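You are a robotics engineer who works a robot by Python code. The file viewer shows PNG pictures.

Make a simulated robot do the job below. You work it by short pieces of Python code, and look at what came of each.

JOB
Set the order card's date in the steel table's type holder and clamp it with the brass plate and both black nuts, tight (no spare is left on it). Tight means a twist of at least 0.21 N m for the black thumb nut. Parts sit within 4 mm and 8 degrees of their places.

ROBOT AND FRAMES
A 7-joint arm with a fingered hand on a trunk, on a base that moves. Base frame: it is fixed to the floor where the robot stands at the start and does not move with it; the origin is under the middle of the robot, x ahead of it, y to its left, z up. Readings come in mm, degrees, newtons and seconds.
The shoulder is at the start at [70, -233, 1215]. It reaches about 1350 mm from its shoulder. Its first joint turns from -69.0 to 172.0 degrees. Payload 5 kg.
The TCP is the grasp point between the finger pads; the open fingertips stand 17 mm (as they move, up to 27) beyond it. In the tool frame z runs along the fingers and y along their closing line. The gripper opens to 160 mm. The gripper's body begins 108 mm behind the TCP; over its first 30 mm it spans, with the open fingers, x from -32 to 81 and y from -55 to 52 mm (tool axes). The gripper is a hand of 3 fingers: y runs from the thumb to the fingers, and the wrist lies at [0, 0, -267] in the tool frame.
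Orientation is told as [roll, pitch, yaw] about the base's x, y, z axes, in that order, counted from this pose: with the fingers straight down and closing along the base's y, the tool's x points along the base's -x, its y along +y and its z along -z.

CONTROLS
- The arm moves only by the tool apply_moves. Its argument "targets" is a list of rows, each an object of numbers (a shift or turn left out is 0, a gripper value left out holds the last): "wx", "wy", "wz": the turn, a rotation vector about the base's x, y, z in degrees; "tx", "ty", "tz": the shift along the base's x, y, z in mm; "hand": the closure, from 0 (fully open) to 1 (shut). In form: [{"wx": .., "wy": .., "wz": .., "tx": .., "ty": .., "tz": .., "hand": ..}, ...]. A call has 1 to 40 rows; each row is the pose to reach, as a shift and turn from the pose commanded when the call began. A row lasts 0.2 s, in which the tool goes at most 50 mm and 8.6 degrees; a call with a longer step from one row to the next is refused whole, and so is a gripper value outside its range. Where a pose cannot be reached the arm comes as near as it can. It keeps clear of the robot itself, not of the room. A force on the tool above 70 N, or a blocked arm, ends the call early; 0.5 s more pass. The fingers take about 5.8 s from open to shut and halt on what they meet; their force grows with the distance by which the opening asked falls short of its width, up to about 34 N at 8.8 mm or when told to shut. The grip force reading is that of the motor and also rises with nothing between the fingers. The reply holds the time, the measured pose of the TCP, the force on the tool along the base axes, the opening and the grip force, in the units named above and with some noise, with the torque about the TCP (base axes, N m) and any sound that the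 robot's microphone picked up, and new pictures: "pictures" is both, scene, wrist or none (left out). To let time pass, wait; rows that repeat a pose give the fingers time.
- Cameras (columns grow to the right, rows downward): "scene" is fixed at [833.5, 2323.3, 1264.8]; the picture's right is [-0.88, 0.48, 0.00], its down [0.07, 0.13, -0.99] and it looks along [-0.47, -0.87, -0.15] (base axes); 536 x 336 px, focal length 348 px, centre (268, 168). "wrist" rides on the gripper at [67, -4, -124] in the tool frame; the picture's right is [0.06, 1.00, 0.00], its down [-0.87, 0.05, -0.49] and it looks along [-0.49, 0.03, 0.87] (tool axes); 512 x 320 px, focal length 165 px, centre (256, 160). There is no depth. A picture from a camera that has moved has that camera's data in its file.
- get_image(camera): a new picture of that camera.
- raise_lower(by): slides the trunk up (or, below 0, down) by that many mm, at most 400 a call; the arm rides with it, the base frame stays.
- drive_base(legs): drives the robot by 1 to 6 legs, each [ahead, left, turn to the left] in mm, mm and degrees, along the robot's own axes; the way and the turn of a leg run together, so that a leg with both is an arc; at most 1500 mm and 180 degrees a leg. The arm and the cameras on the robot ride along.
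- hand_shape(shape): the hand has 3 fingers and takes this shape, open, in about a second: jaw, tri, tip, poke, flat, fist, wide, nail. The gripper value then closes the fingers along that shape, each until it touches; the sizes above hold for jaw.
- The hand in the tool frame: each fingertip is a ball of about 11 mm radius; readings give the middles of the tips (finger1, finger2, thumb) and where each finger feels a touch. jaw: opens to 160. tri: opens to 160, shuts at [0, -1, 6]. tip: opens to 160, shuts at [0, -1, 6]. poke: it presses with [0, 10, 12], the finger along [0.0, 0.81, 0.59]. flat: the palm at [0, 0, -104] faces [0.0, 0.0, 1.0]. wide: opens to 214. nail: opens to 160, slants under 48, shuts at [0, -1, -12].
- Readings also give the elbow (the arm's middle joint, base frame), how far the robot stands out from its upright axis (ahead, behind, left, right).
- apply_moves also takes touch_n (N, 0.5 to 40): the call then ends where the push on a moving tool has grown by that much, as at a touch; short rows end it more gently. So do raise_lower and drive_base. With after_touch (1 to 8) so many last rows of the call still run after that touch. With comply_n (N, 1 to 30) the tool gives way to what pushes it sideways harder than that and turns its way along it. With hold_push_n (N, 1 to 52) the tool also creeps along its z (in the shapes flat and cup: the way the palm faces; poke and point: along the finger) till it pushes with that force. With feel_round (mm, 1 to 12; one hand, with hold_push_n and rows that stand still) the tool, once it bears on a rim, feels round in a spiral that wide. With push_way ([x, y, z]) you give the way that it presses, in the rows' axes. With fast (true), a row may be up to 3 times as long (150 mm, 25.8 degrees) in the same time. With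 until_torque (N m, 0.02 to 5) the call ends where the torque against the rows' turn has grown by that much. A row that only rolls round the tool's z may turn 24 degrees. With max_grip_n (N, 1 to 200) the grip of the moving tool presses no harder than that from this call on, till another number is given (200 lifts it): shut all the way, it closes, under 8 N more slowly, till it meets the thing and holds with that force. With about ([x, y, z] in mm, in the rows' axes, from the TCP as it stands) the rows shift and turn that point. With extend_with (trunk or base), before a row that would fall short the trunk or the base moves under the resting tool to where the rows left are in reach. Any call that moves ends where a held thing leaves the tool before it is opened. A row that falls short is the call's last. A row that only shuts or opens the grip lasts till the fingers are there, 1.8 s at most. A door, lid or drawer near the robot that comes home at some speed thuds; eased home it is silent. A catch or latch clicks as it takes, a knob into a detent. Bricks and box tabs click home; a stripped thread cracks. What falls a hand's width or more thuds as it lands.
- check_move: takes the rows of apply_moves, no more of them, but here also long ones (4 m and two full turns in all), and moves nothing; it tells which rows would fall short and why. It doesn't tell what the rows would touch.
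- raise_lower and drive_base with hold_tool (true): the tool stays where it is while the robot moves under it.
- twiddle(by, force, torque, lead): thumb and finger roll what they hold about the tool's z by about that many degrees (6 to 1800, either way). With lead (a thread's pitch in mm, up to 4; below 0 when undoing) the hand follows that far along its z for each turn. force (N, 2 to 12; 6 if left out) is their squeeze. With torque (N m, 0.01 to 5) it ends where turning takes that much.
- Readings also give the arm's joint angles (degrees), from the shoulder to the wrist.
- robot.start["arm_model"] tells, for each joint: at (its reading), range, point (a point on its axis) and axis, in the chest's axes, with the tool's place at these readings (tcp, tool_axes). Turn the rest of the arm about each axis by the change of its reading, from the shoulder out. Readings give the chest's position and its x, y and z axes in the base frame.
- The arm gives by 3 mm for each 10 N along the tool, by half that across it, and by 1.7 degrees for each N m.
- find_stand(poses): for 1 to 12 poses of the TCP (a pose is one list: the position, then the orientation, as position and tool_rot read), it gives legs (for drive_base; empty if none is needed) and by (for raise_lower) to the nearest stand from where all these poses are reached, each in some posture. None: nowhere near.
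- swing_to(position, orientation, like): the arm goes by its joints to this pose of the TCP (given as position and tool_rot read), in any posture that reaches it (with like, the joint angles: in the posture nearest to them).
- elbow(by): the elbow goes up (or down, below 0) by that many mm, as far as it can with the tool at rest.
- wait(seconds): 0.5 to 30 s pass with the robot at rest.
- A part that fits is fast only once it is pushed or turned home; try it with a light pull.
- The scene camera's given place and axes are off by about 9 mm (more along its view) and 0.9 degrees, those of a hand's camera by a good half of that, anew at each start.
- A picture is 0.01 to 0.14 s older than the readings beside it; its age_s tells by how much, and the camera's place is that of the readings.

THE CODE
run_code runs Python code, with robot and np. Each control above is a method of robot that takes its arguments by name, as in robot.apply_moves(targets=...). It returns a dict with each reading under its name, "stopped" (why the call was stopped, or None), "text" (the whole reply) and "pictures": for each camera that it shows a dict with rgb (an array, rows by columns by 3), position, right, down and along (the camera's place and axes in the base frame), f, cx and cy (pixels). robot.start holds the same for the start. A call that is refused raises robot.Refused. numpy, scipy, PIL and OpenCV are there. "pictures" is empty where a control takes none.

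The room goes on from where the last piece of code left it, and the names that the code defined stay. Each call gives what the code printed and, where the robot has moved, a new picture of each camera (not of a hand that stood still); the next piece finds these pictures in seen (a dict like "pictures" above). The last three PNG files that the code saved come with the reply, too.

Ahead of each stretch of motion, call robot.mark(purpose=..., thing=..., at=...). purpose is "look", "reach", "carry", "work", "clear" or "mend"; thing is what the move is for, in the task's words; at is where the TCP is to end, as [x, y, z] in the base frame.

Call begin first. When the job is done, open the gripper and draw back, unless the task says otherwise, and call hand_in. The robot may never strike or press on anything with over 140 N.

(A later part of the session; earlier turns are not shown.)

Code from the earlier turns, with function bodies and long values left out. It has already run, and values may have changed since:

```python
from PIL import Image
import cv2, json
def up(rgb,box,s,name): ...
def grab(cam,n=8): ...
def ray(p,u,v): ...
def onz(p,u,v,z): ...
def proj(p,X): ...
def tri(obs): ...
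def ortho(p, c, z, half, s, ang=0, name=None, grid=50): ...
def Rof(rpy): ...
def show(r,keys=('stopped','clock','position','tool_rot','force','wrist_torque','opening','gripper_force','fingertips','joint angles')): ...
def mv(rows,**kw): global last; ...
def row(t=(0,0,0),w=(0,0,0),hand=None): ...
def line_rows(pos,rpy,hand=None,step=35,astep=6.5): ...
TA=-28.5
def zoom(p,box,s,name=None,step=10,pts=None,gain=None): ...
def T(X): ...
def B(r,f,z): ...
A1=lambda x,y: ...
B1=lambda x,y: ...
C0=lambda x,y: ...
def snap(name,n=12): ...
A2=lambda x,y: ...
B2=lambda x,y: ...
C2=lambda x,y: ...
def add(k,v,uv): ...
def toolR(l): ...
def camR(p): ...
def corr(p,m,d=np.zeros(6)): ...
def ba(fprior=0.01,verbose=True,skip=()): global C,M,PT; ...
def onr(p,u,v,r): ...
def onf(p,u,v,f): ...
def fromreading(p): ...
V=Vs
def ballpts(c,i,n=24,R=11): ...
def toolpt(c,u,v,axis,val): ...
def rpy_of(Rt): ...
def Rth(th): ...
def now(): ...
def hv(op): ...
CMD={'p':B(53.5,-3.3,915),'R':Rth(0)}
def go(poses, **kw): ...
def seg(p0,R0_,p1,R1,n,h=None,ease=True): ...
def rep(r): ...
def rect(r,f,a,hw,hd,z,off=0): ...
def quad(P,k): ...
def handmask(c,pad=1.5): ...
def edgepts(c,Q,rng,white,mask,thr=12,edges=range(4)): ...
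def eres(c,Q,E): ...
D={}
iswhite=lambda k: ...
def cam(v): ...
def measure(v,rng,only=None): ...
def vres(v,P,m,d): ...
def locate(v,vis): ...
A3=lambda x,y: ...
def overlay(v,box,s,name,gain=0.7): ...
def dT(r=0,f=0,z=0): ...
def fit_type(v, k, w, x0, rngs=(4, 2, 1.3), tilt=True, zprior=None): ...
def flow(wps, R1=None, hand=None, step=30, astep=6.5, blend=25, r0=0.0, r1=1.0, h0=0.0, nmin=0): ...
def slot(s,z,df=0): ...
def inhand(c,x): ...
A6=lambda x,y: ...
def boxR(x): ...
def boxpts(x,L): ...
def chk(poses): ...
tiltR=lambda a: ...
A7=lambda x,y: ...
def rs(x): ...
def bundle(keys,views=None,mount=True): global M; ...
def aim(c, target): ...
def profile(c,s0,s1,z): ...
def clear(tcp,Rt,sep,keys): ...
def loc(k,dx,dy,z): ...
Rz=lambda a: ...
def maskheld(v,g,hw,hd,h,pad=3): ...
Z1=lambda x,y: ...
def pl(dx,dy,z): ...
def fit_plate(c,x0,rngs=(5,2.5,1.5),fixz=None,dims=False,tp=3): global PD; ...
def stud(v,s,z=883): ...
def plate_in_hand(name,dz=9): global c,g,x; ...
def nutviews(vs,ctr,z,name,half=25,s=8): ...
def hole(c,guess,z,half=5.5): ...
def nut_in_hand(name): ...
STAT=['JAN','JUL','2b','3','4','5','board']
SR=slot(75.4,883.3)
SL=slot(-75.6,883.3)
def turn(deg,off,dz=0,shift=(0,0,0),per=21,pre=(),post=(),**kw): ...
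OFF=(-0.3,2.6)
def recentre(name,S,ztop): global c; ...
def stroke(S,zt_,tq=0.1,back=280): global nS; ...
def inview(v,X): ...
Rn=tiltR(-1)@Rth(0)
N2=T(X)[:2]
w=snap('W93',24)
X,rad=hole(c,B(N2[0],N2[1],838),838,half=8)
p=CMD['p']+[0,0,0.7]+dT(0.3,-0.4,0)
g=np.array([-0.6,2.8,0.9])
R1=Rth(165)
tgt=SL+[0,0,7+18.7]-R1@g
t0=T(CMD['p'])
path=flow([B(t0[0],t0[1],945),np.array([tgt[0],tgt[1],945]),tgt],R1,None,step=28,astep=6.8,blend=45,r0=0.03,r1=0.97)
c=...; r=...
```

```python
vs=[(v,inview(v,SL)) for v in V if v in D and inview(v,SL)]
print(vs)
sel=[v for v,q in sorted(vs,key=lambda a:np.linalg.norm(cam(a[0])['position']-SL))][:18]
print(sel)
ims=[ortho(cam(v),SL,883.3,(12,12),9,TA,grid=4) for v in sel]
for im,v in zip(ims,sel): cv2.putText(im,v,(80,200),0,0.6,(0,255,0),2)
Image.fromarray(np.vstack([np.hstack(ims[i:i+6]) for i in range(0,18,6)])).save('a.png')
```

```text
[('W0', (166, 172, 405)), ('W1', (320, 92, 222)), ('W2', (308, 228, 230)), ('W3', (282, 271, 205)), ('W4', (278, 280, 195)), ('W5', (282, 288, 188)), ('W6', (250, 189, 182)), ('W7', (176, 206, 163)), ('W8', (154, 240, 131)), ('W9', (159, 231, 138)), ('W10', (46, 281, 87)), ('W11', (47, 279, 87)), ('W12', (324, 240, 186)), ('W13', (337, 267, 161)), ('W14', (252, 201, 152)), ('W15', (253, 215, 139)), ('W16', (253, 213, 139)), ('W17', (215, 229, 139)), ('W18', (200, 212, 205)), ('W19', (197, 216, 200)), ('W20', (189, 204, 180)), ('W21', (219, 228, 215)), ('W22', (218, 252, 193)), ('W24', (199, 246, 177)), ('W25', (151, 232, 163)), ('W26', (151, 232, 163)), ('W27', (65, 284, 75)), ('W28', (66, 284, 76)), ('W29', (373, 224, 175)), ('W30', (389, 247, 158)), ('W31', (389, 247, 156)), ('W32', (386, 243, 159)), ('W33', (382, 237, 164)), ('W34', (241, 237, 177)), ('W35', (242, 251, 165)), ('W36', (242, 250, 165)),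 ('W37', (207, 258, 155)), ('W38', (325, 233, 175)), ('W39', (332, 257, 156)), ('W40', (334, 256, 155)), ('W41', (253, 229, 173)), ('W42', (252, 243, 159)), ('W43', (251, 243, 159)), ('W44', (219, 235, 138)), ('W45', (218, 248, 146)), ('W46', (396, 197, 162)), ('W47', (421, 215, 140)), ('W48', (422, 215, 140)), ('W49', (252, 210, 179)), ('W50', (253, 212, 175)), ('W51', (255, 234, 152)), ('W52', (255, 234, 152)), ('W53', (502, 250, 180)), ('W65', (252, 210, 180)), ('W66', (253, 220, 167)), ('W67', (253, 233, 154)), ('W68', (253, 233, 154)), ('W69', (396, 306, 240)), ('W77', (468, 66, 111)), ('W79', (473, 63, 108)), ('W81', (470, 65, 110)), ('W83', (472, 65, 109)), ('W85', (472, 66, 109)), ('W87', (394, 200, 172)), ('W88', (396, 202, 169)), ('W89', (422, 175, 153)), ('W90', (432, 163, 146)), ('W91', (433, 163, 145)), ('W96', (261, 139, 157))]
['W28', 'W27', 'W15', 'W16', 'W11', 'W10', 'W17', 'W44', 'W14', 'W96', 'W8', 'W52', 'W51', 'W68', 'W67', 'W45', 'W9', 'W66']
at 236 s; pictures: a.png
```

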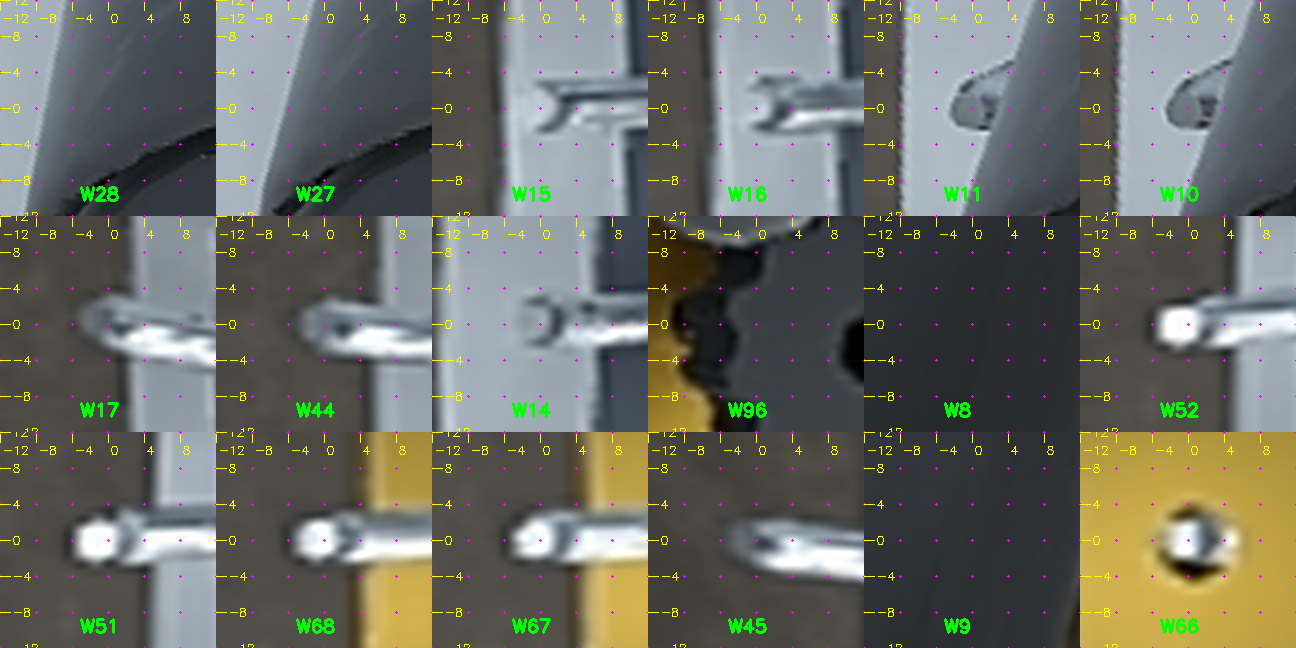

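```python
e=(SL-(c['tcp']+c['Rt']@[-0.75,2.6,0]))*[1,1,0]; print(e)
p=CMD['p']+e
robot.mark(purpose="carry",thing="black nut",at=[float(p[0]),float(p[1]),891.8])
dz=891.0-c['tcp'][2]
r=go([(p+[0,0,z],R1,None) for z in np.linspace(-2,dz,9)],touch_n=2); rep(r)
gg=nut_in_hand('W97'); c=locate('W97',STAT)
print('stud in hand',c['Rt'].T@(SL-c['tcp']))
Image.fromarray(np.hstack([zoom(V[v],(220,110,310,190),5,gain=0.6) for v in ('W76','W96','W97')])).save('a.png')
```

```text
[ 1.41  0.26 -0.  ]
stopped: stopped in row 9: the force on the tool changed by as much as was asked; the commanded pose now lies on the row's line, as far along as the tool got t 238.9 | cmd [-78.76 -83.16 891.3 ] read [-78.76 -83.16 891.3 ] cam [-79.24 -82.71 891.13] | rot [-0.1, 0.1, -134.3] [   0.      0.05 -134.34] [   0.     0.  -133.5]
force: [-0.3, -0.5, -0.6]
wrist_torque: [-0.08, 0.0, -0.01]
opening: 15.0
gripper_force: 4.1
shape: tip
fingertips: [[14.6, 19.5, 7.5], [-14.6, 19.9, 6.4], [-0.1, -20.8, 5.5]]
touch: [[7.4, 14.4, 7.6], [-10.9, 12.8, 6.3], [-0.2, -11.0, 4.8]]
joint angles: [116.5, 1.4, -119.5, 100.7, -57.2, 20.7, -127.3]
stopped in row 9: the force on the tool changed by as much as was asked; the commanded pose now lies on the row's line, as far along as the tool got
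tips [array([-87.97, -59.97, 883.65]), array([-59.76, -67.55, 884.72]), array([ -84.82, -102.75,  885.63])]
nut in hand [-0.94  2.49  0.9 ] 3.184214210510254
W97 tcp [-79.73 -83.31 891.03] rpy [  -0.09    0.13 -134.29] d [-0.29  0.72 -0.1   0.12  0.02  0.06] n 299 med 0.25
stud in hand [-1.3   2.27  7.73]
at 239 s; pictures: scene, wrist, a.png
```

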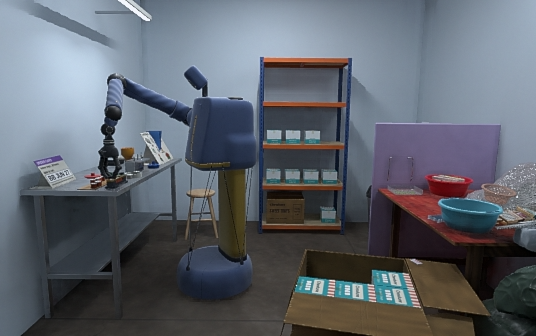

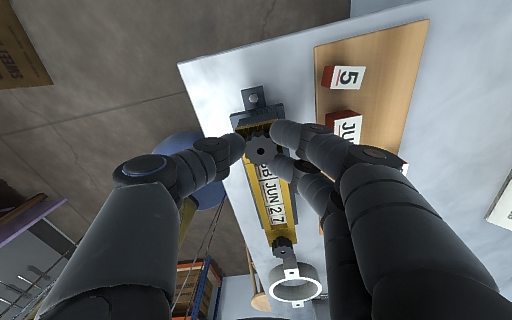

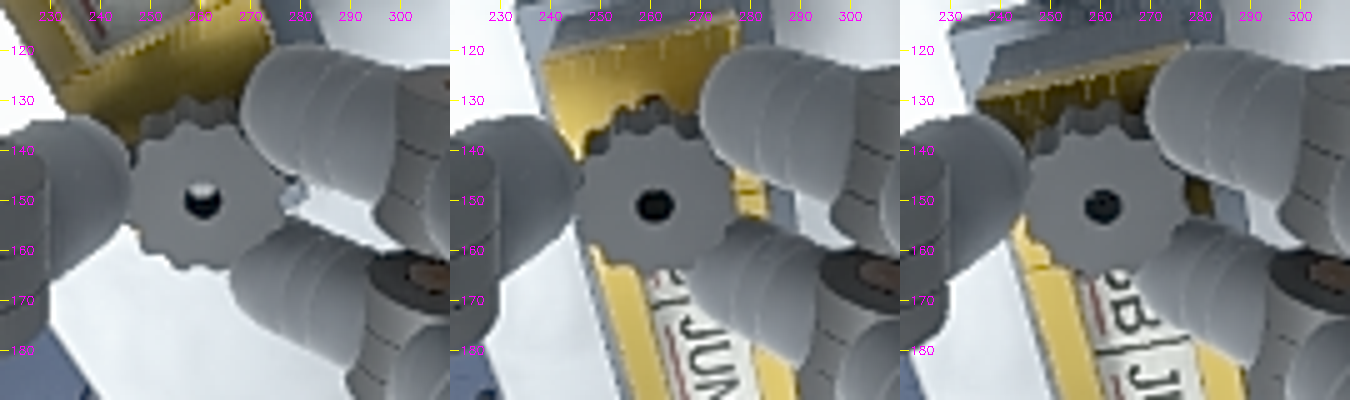

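```python
t=robot.check_move(targets=[row((0,0,0),(0,0,-20*k)) for k in range(1,15)])['text']; print(t)
if 'every row is in reach' in t:
    robot.mark(purpose="work",thing="black nut",at=[float(SL[0]),float(SL[1]),890.5])
    r=turn(-280,OFF,hold_push_n=1.5,until_torque=0.12); rep(r)
    nS=98
    e=recentre('W%d'%nS,SL,890.3); nS+=1
    nutviews(['W97','W98'],SL,890.3,'a.png',half=22,s=10)
    Image.fromarray(np.hstack([zoom(V[v],(220,110,310,190),5,gain=0.6) for v in ('W77','W97','W98')])).save('b.png')
```

```text
every row is in reach
fingertips at the last pose, as now bent (base frame): [[691.0, 183.0, 885.0], [709.0, 160.0, 885.0], [667.0, 148.0, 887.0]]
stopped: None t 243.4 | cmd [-76.23 -82.58 890.8 ] read [-76.23 -82.58 890.8 ] cam [-76.52 -82.91 890.75] | rot [0.0, 0.3, -54.4] [  0.06   0.21 -54.36] [  0.    0.  -53.5]
force: [-2.8, -0.1, 2.3]
wrist_torque: [0.01, -0.05, 0.02]
opening: 17.4
gripper_force: 6.1
shape: tip
fingertips: [[15.5, 17.7, 6.0], [-14.9, 18.7, 5.9], [-0.1, -20.8, 5.5]]
touch: [[7.6, 13.1, 6.0], [-10.9, 11.0, 5.7], [1.6, -11.6, 5.3]]
joint angles: [97.2, 7.3, -94.9, 97.5, -85.0, 6.5, 144.7]
tips [array([-99.22, -89.15, 884.83]), array([-86.86, -61.36, 884.81]), array([-57.77, -91.9 , 885.22])]
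W98 tcp [-76.7  -83.18 890.09] rpy [ -0.07   0.31 -54.36] d [-0.15  0.29 -0.66  0.    0.17  0.  ] n 214 med 0.35
stud in hand [-1.04  1.8   6.78] hole [-0.27 -0.51  7.  ] 3.253163528442383
at 243 s; pictures: scene, wrist, a.png, b.png
```

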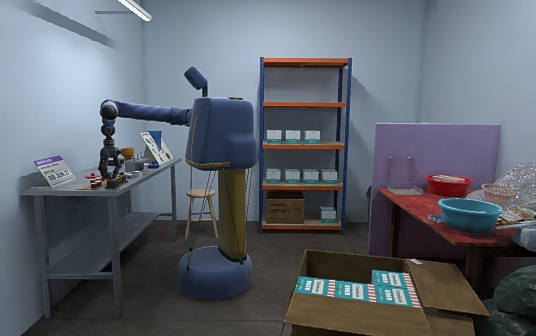

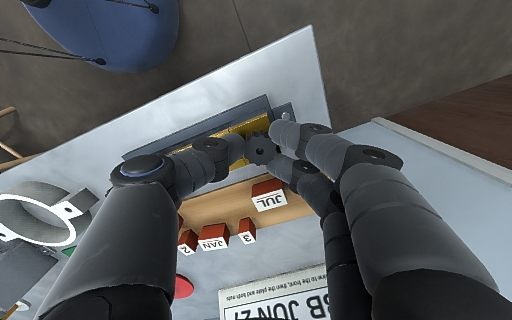

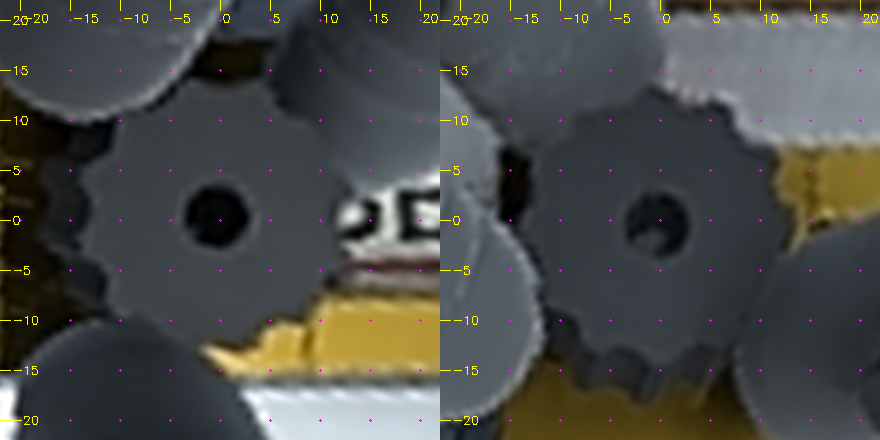

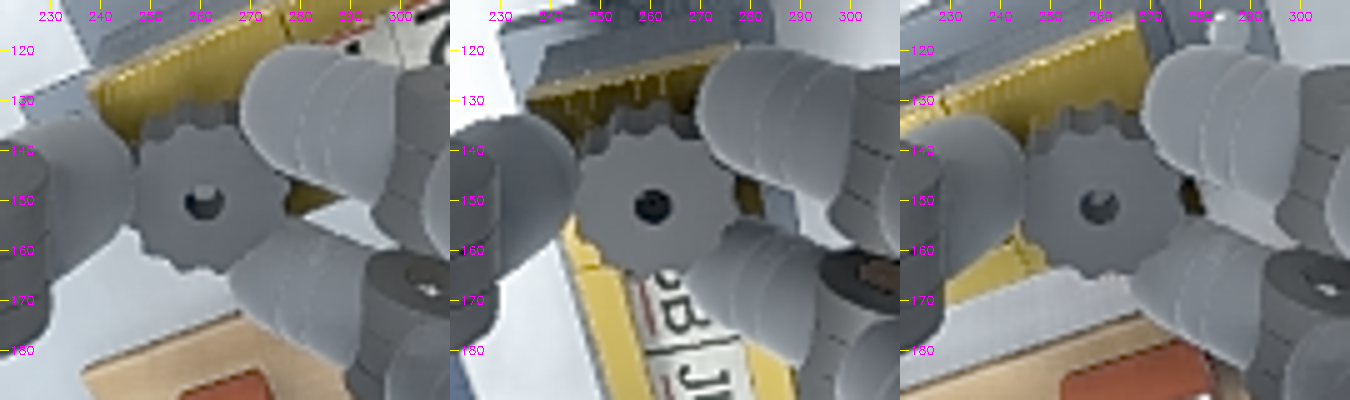

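```python
robot.mark(purpose="work",thing="black nut",at=[float(SL[0]),float(SL[1]),888.9])
for zt_ in (890.3,889.6):
    r=stroke(SL,zt_)
    if r['stopped'] or np.linalg.norm(r['force'])>10: break
nutviews(['W%d'%k for k in range(98,nS)],SL,889,'a.png',half=18,s=7)
```

```text
W99 tcp [-79.68 -82.71 888.39] rpy [   0.07    0.16 -137.1 ] d [-1.02 -0.14 -1.66  0.29  0.    0.11] n 306 med 0.26
stud in hand [-1.34  1.72  5.09] hole [-0.63  0.31  7.  ] 3.1825534820556642
grip 1.3 [[7.6, 13.7, 6.4], [-9.5, 13.3, 6.8], [1.8, -9.0, 5.4]]
stopped: None t 252.7 | cmd [-74.86 -82.18 890.2 ] read [-74.86 -82.18 890.2 ] cam [-74.64 -82.77 889.06] | rot [0.1, 0.1, -57.6] [  0.17   0.04 -57.66] [  0.    0.  -56.5]
force: [-0.8, -3.1, 0.4]
wrist_torque: [-0.03, 0.04, 0.0]
opening: 17.5
gripper_force: 7.8
shape: tip
fingertips: [[14.4, 17.1, 5.7], [-15.7, 18.2, 5.5], [0.0, -20.4, 5.0]]
touch: [[8.1, 12.0, 6.3], [-9.7, 11.8, 5.9], [1.5, -11.1, 5.5]]
joint angles: [105.0, 6.0, -104.8, 99.1, -74.6, 12.3, 150.4]
tips [array([-96.61, -87.01, 883.42]), array([-82.91, -60.19, 883.6 ]), array([-56.84, -92.71, 883.99])]
W100 tcp [-76.51 -83.33 889.33] rpy [  0.02   0.05 -57.58] d [ 0.4   1.91  0.27 -0.07  0.13  0.07] n 216 med 0.34
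stud in hand [-0.95  2.08  6.03] hole [-0.17 -0.4   6.25] 3.254182052612305
W101 tcp [-79.5  -85.22 890.11] rpy [   0.2     0.17 -137.01] d [-0.73 -0.21 -1.25  0.08  0.01 -0.04] n 327 med 0.28
stud in hand [-0.38  4.03  6.82] hole [-1.    0.24  6.3 ] 3.284868621826172
grip 7.1 [[8.7, 13.3, 6.7], [-7.5, 12.9, 7.2], [-0.4, -9.5, 5.3]]
stopped: None t 261.1 | cmd [-74.56 -81.9  888.4 ] read [-74.56 -81.9  888.4 ] cam [-73.84 -82.37 887.81] | rot [-0.1, 0.1, -57.4] [ -0.03   0.15 -57.46] [  0.    0.  -56.5]
force: [1.2, -1.1, 0.0]
wrist_torque: [0.0, -0.05, 0.02]
opening: 18.2
gripper_force: 7.8
shape: tip
fingertips: [[15.2, 18.4, 6.0], [-15.4, 17.5, 6.7], [0.3, -19.5, 3.8]]
touch: [[8.5, 12.1, 6.0], [-9.3, 12.1, 5.7], [0.3, -9.9, 3.5]]
joint angles: [105.4, 5.9, -105.5, 99.1, -74.0, 12.8, 150.3]
tips [array([-97.3 , -86.78, 881.84]), array([-81.7 , -60.44, 881.06]), array([-56.92, -92.09, 884.02])]
W102 tcp [-75.57 -82.89 888.14] rpy [ -0.23   0.01 -57.39] d [ 0.38  1.77  0.33 -0.23  0.09  0.08] n 213 med 0.38
stud in hand [-0.11  2.71  4.83] hole [-0.27 -0.52  5.55] 3.2608875274658202
at 261 s; pictures: scene, wrist, a.png
```

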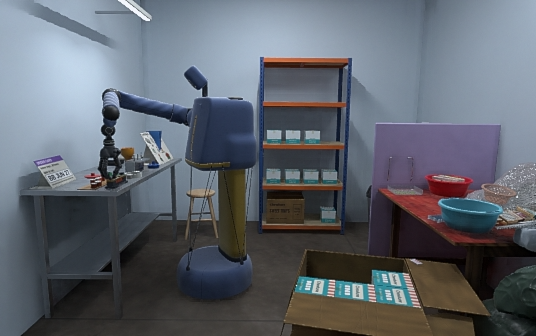

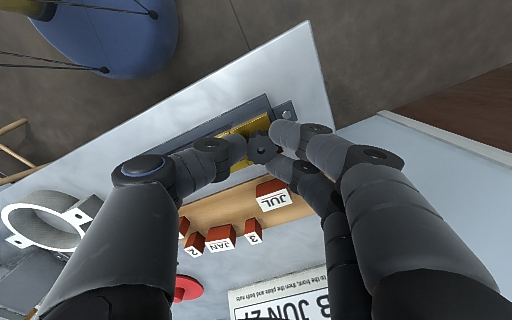

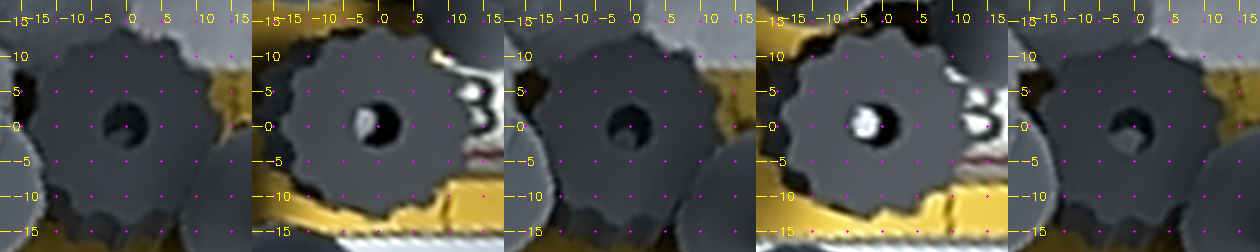

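```python
for zt_ in (888.9,888.1):
    r=stroke(SL,zt_)
    if r['stopped'] or np.linalg.norm(r['force'])>10: break
nutviews(['W%d'%k for k in range(nS-5,nS)],SL,888,'a.png',half=18,s=7)
```

```text
W103 tcp [-78.55 -82.88 889.09] rpy [   0.1     0.09 -137.06] d [-0.26  1.15 -0.87  0.1   0.03 -0.07] n 315 med 0.22
stud in hand [-0.21  1.52  5.79] hole [-0.94  0.51  5.6 ] 3.3110599517822266
grip 5.4 [[9.6, 11.6, 6.8], [-9.2, 14.6, 5.8], [-1.8, -11.0, 4.1]]
stopped: None t 269.9 | cmd [-74.49 -82.66 889.  ] read [-74.49 -82.66 889.  ] cam [-76.04 -83.17 888.21] | rot [0.1, 0.1, -57.6] [  0.18   0.08 -57.6 ] [  0.    0.  -56.5]
force: [-0.8, -2.2, 0.1]
wrist_torque: [0.0, 0.03, 0.02]
opening: 16.6
gripper_force: 7.7
shape: tip
fingertips: [[15.4, 18.3, 7.0], [-15.1, 18.0, 6.2], [0.4, -19.9, 4.7]]
touch: [[8.5, 11.4, 5.6], [-9.0, 12.4, 5.9], [-0.6, -10.2, 5.0]]
joint angles: [105.9, 5.8, -106.0, 99.3, -73.2, 13.1, 150.8]
tips [array([-99.54, -87.72, 881.29]), array([-84.44, -61.22, 882.05]), array([-58.86, -93.2 , 883.45])]
W104 tcp [-76.2  -83.13 888.86] rpy [  0.02   0.04 -57.58] d [ 0.11  0.12  0.65 -0.12  0.12  0.02] n 214 med 0.35
stud in hand [-0.62  2.26  5.56] hole [-0.05 -0.68  4.85] 3.326466369628906
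W105 tcp [-79.1  -84.39 887.81] rpy [   0.14   -0.07 -137.22] d [ 1.54  1.92 -1.74  0.09  0.    0.04] n 332 med 0.27
stud in hand [-0.23  3.13  4.52] hole [-1.01  0.36  4.8 ] 3.4322383880615233
grip 7.3 [[10.6, 11.4, 6.3], [-7.7, 13.8, 6.3], [-2.9, -10.6, 4.0]]
stopped: stopped in row 14: the torque grew by the amount asked; the commanded pose is now the measured one t 278.9 | cmd [-74.59 -82.26 890.2 ] read [-74.59 -82.26 890.2 ] cam [-74.27 -81.87 890.07] | rot [0.2, 0.3, -44.7] [  0.29   0.3  -44.8 ] [  0.    0.  -44.7]
force: [0.3, 0.4, -0.1]
wrist_torque: [-0.01, 0.02, 0.06]
opening: 17.1
gripper_force: 8.0
shape: tip
fingertips: [[14.8, 18.6, 6.3], [-14.9, 18.4, 5.4], [0.3, -20.2, 4.3]]
touch: [[7.5, 13.3, 5.5], [-9.1, 12.5, 6.2], [0.3, -10.4, 3.8]]
joint angles: [103.9, 6.5, -103.5, 99.1, -75.8, 11.5, 137.2]
stopped in row 14: the torque grew by the amount asked; the commanded pose is now the measured one
tips [array([-96.32, -90.87, 883.94]), array([-87.78, -62.42, 884.68]), array([-55.  , -87.84, 885.67])]
W106 tcp [-75.41 -83.32 889.81] rpy [  0.15   0.31 -44.75] d [-0.73  1.69 -0.26 -0.09  0.1   0.06] n 183 med 0.31
stud in hand [-1.1   2.86  6.51] hole [-0.21 -0.72  4.05] 3.3792213439941405
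at 279 s; pictures: scene, wrist, a.png
```

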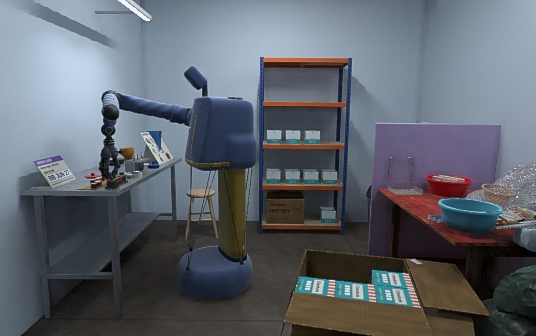

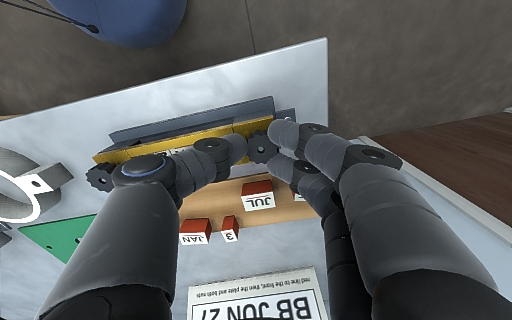

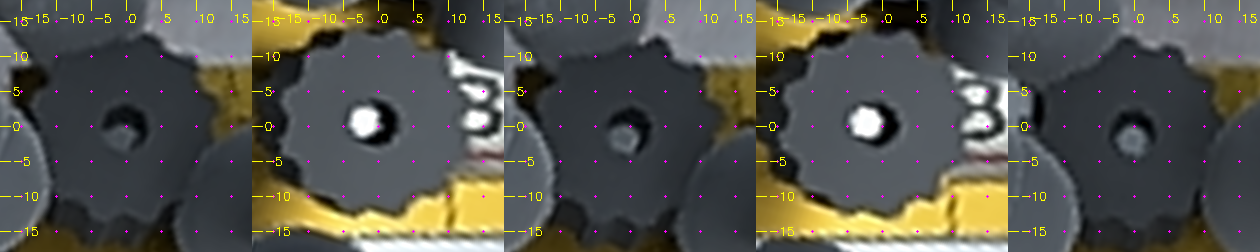

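```python
robot.mark(purpose="work",thing="black nut",at=[float(SL[0]),float(SL[1]),889.3])
e=(SL-(c['tcp']+c['Rt']@[OFF[0],OFF[1],0]))*[1,1,0]
r=go([(CMD['p']+e*0.5+[0,0,-0.8],CMD['R'],hv(6))],max_grip_n=24); rep(r)
if r['gripper_force']>18:
    b=r['wrist_torque'][2]
    r=turn(-28,OFF,per=2.0,until_torque=float(np.clip(0.32-b,0.18,0.27))); rep(r)
e=recentre('W%d'%nS,SL,886.8); nS+=1
nutviews(['W%d'%(nS-2),'W%d'%(nS-1)],SL,887,'a.png',half=22,s=10)
```

```text
stopped: None t 279.6 | cmd [-74.62 -81.85 889.4 ] read [-74.39 -82.83 888.5 ] cam [-75.24 -83.38 888.77] | rot [0.3, 0.1, -44.5] [  0.32   0.21 -44.74] [  0.    0.  -44.7]
force: [-2.3, 0.4, 0.5]
wrist_torque: [0.06, -0.05, 0.09]
opening: 19.0
gripper_force: 24.1
shape: tip
fingertips: [[15.1, 17.3, 5.6], [-14.9, 18.4, 5.4], [-0.8, -19.0, 4.0]]
touch: [[8.9, 12.1, 5.1], [-11.3, 11.7, 5.5], [1.2, -9.6, 3.7]]
joint angles: [105.1, 6.2, -105.1, 99.4, -74.1, 12.3, 137.6]
tips [array([-96.11, -93.05, 883.32]), array([-88.77, -63.94, 883.42]), array([-56.8 , -87.93, 884.66])]
stopped: None t 283.6 | cmd [-74.89 -84.01 889.7 ] read [-74.89 -84.01 889.7 ] cam [-76.23 -83.54 888.04] | rot [0.2, 0.3, -72.3] [  0.48   0.33 -72.42] [  0.    0.  -72.7]
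force: [-2.3, 1.0, 0.0]
wrist_torque: [-0.05, -0.06, 0.34]
opening: 17.3
gripper_force: 24.5
shape: tip
fingertips: [[15.5, 16.8, 5.0], [-14.9, 18.4, 5.4], [-0.8, -19.0, 4.0]]
touch: [[9.2, 12.7, 5.1], [-11.0, 11.4, 5.9], [1.8, -10.2, 4.0]]
joint angles: [107.8, 5.4, -108.5, 100.0, -70.1, 14.1, 166.6]
tips [array([-99.13, -83.04, 883.28]), array([-79.2 , -60.04, 882.71]), array([-62.03, -96.14, 883.88])]
W107 tcp [-76.36 -83.96 888.94] rpy [  0.23   0.31 -72.38] d [-0.31  0.31  0.89 -0.1   0.23  0.04] n 239 med 0.42
stud in hand [-0.76  2.79  5.65] hole [-0.32 -0.09  3.5 ] 3.4923332214355467
at 284 s; pictures: scene, wrist, a.png
```

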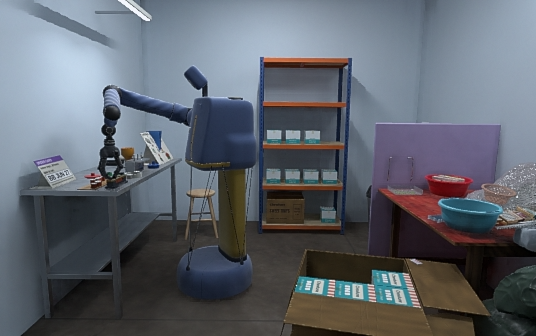

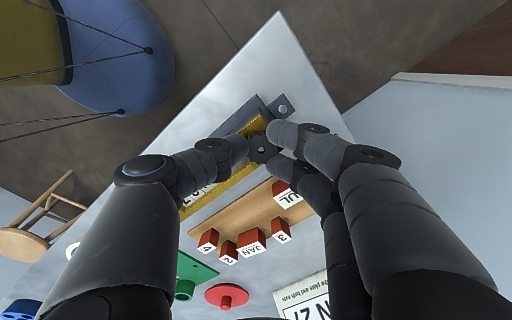

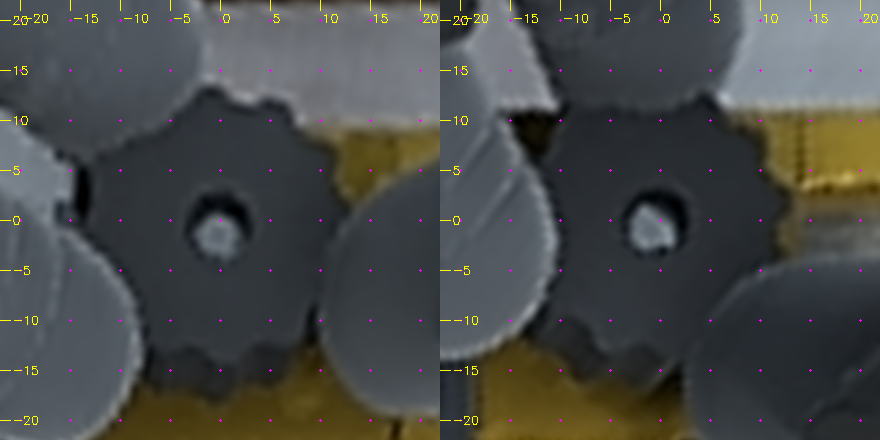

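```python
r=robot.wait(seconds=0.5); last=r; print(r['text'])
```

```text
clock: 284.1
position: [681.9, 155.8, 889.7]
tool_rot: [0.4, 0.3, -72.3]
force: [-1.8, 2.3, -0.1]
mean force: [-1.78, 2.63, 0.34]
wrist_torque: [-0.01, -0.03, 0.3]
opening: 17.3
gripper_force: 24.6
shape: tip
fingertips: [[15.5, 16.8, 5.0], [-14.9, 18.4, 5.4], [-0.8, -19.0, 4.0]]
touch: [[9.4, 11.5, 4.9], [-11.2, 11.7, 6.5], [2.5, -10.3, 3.9]]
joint angles: [107.8, 5.4, -108.5, 100.0, -70.1, 14.0, 166.6]
elbow: [608.9, -252.7, 1377.6]
trunk travel left (down, up): [-608.0, 332.0]
robot x, y, heading: [-2.0, 1.8, -0.1]
stands out: [757.0, 280.0, 280.0, 332.0]
chest position: [5.5, -2.7, 1216.9]
chest axes: [[1.0, 0.0, -0.0048], [0.0, 1.0, 0.0012], [0.0048, -0.0012, 1.0]]
at 284 s; pictures: scene, wrist
```

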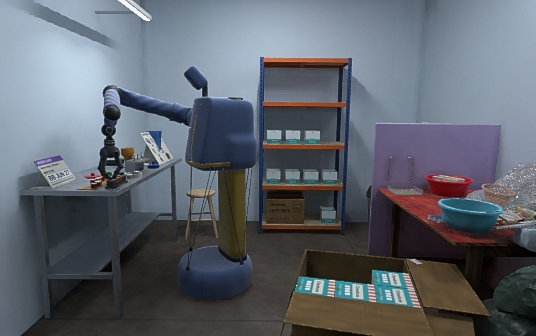

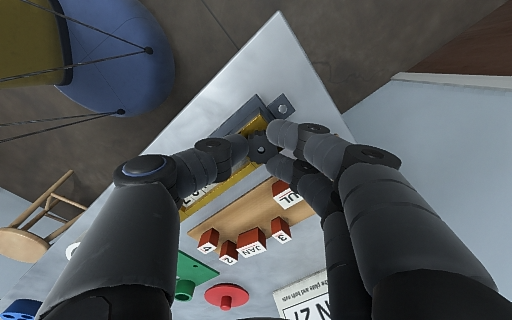

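```python
tgt=B(-5,-85,1020)
robot.mark(purpose="clear",thing="black nut",at=[float(a) for a in tgt])
r=go([(CMD['p'],CMD['R'],hv(36))]); print(r['opening'],r['force'],r['wrist_torque'])
snap('W108',12)
t0=T(CMD['p'])
path=flow([B(t0[0],t0[1],950),tgt],Rth(-90),0.0,step=14,astep=4,blend=35,r0=0.2,r1=1.0,h0=0.15)
print(len(path))
if chk(path):
    r=go(path); rep(r)
    w=snap('W109',32); c=locate('W109',STAT)
    ortho(dict(c,rgb=np.clip(c['flt'],0,255).astype(np.uint8)),slot(0,868),868,(125,50),5,TA,name='a.png',grid=0)
    ortho(dict(c,rgb=np.clip(c['flt'],0,255).astype(np.uint8)),B(80,70,830),830,(300,230),2,TA,name='b.png',grid=0)
    sc=grab('scene'); zoom(sc,(20,100,200,200),6,'c.png',step=20)
```

```text
36.8 [0.4, -0.2, -0.5] [0.01, -0.01, 0.02]
16
every row is in reach
fingertips at the last pose, as now bent (base frame): [[649.0, 128.0, 1013.0], [675.0, 113.0, 1014.0], [634.0, 69.0, 1015.0]]
stopped: None t 289.3 | cmd [  -5.  -85. 1020.] read [  -4.18  -84.31 1019.9 ] cam [  -5.72  -83.86 1019.42] | rot [0.2, 0.5, -28.6] [  0.3    0.43 -28.65] [  0.    0.  -28.5]
force: [0.4, 0.3, -1.1]
wrist_torque: [0.01, 0.0, -0.01]
opening: 159.2
gripper_force: 0.0
shape: tip
fingertips: [[14.8, 89.8, 5.8], [-15.2, 91.7, 5.9], [0.3, -91.3, 5.4]]
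joint angles: [119.7, 12.5, -106.5, 108.8, -70.9, 24.3, 124.9]
tips [array([ -95.59,  -98.46, 1014.2 ]), array([ -97.41,  -68.46, 1013.88]), array([  85.55,  -84.45, 1013.55])]
W109 tcp [  -5.08  -84.47 1020.31] rpy [  0.21   0.47 -28.6 ] d [-0.84 -0.27  0.89 -0.06  0.08  0.06] n 366 med 0.30
at 289 s; pictures: scene, wrist, a.png, b.png, c.png
```

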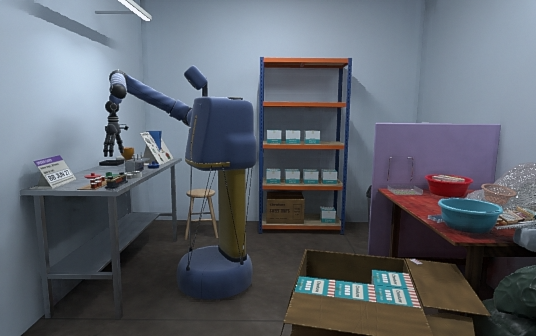

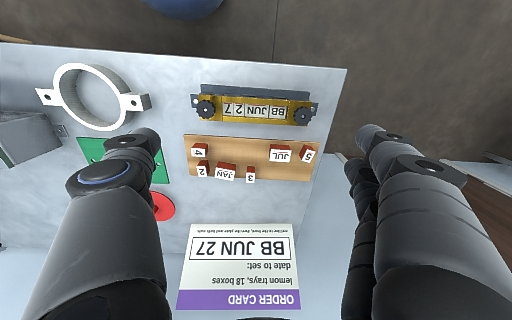

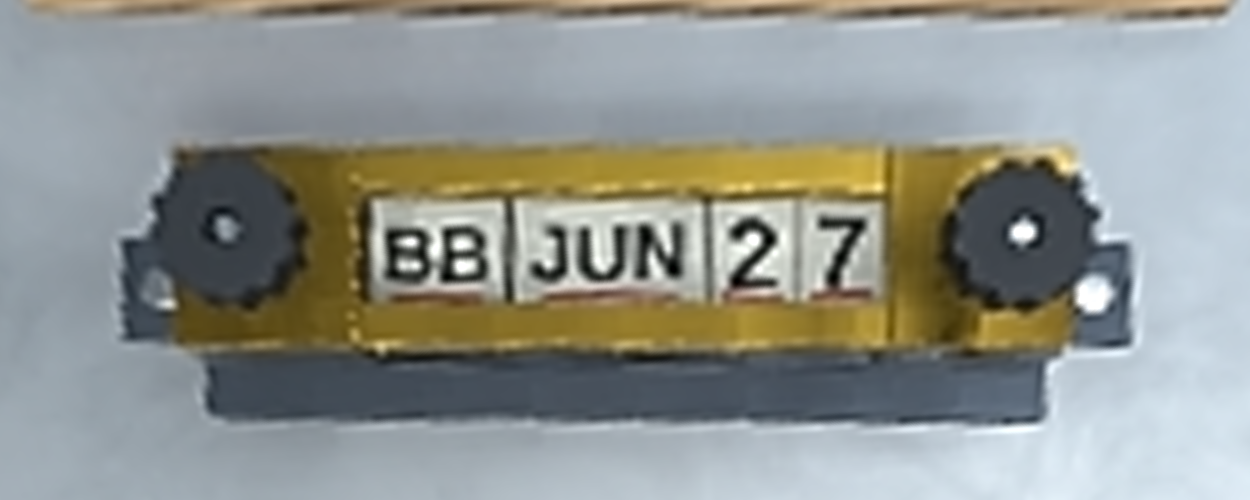

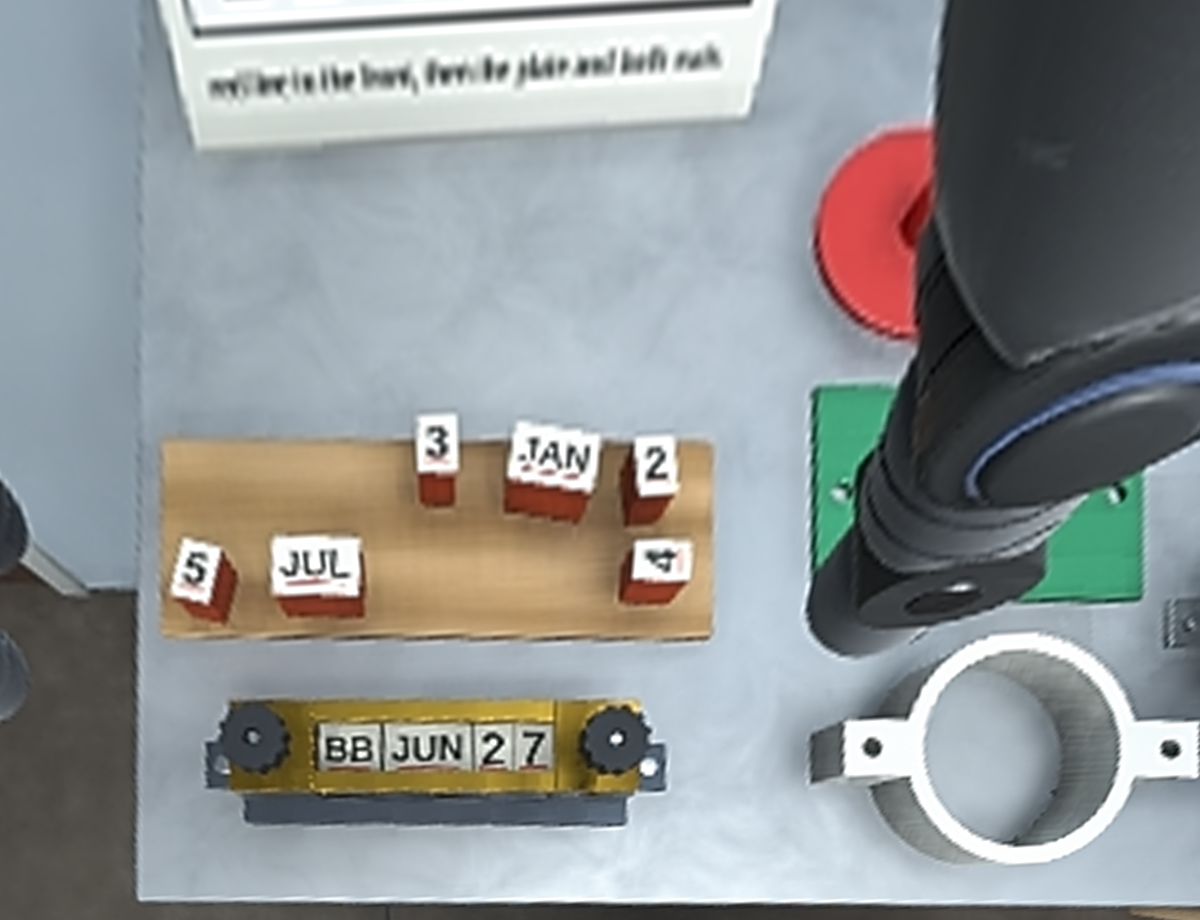

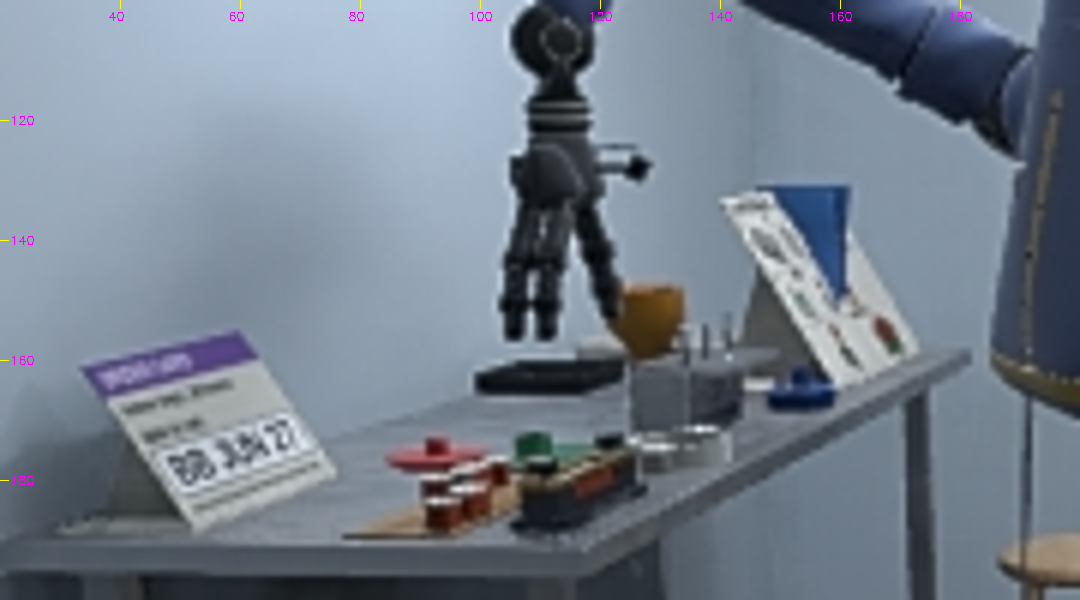

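```python
Image.fromarray(np.hstack([ortho(cam(v),B(120,80,820),820,(300,250),1.2,TA,grid=50) for v in ('W1','W109')])).save('a.png')
```

```text
at 289 s; pictures: a.png
```

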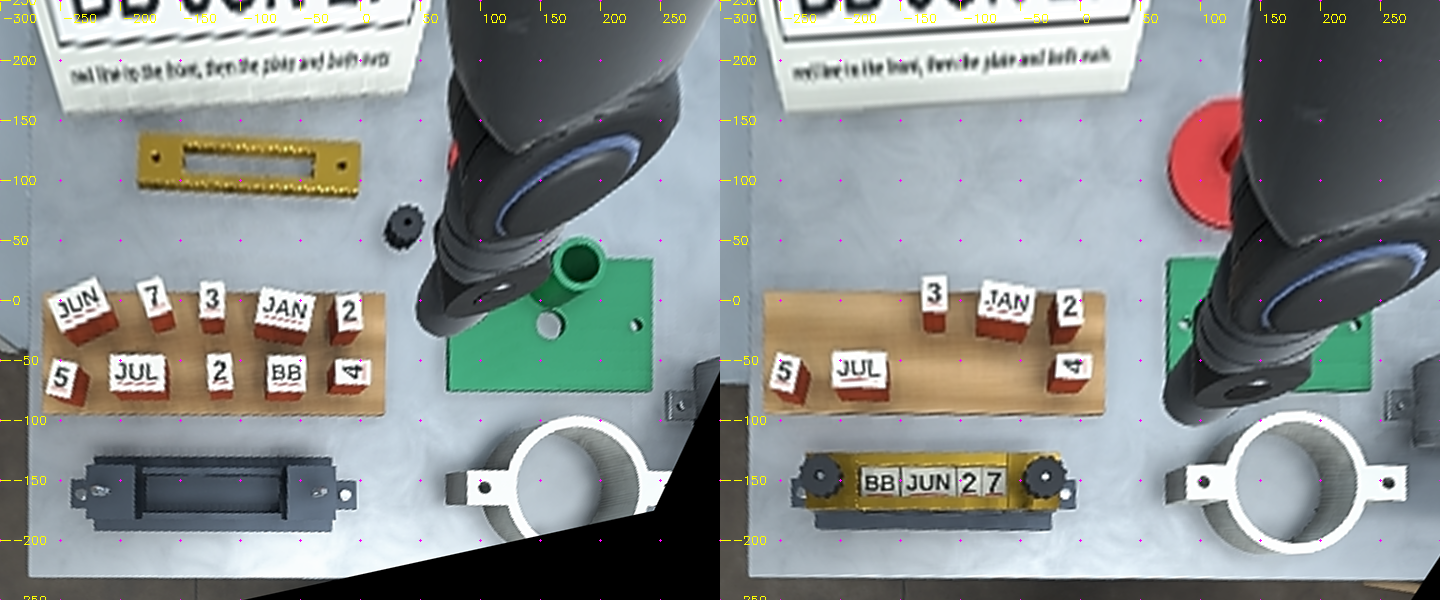

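Request:
hand_in()

```text
Handed in.
```

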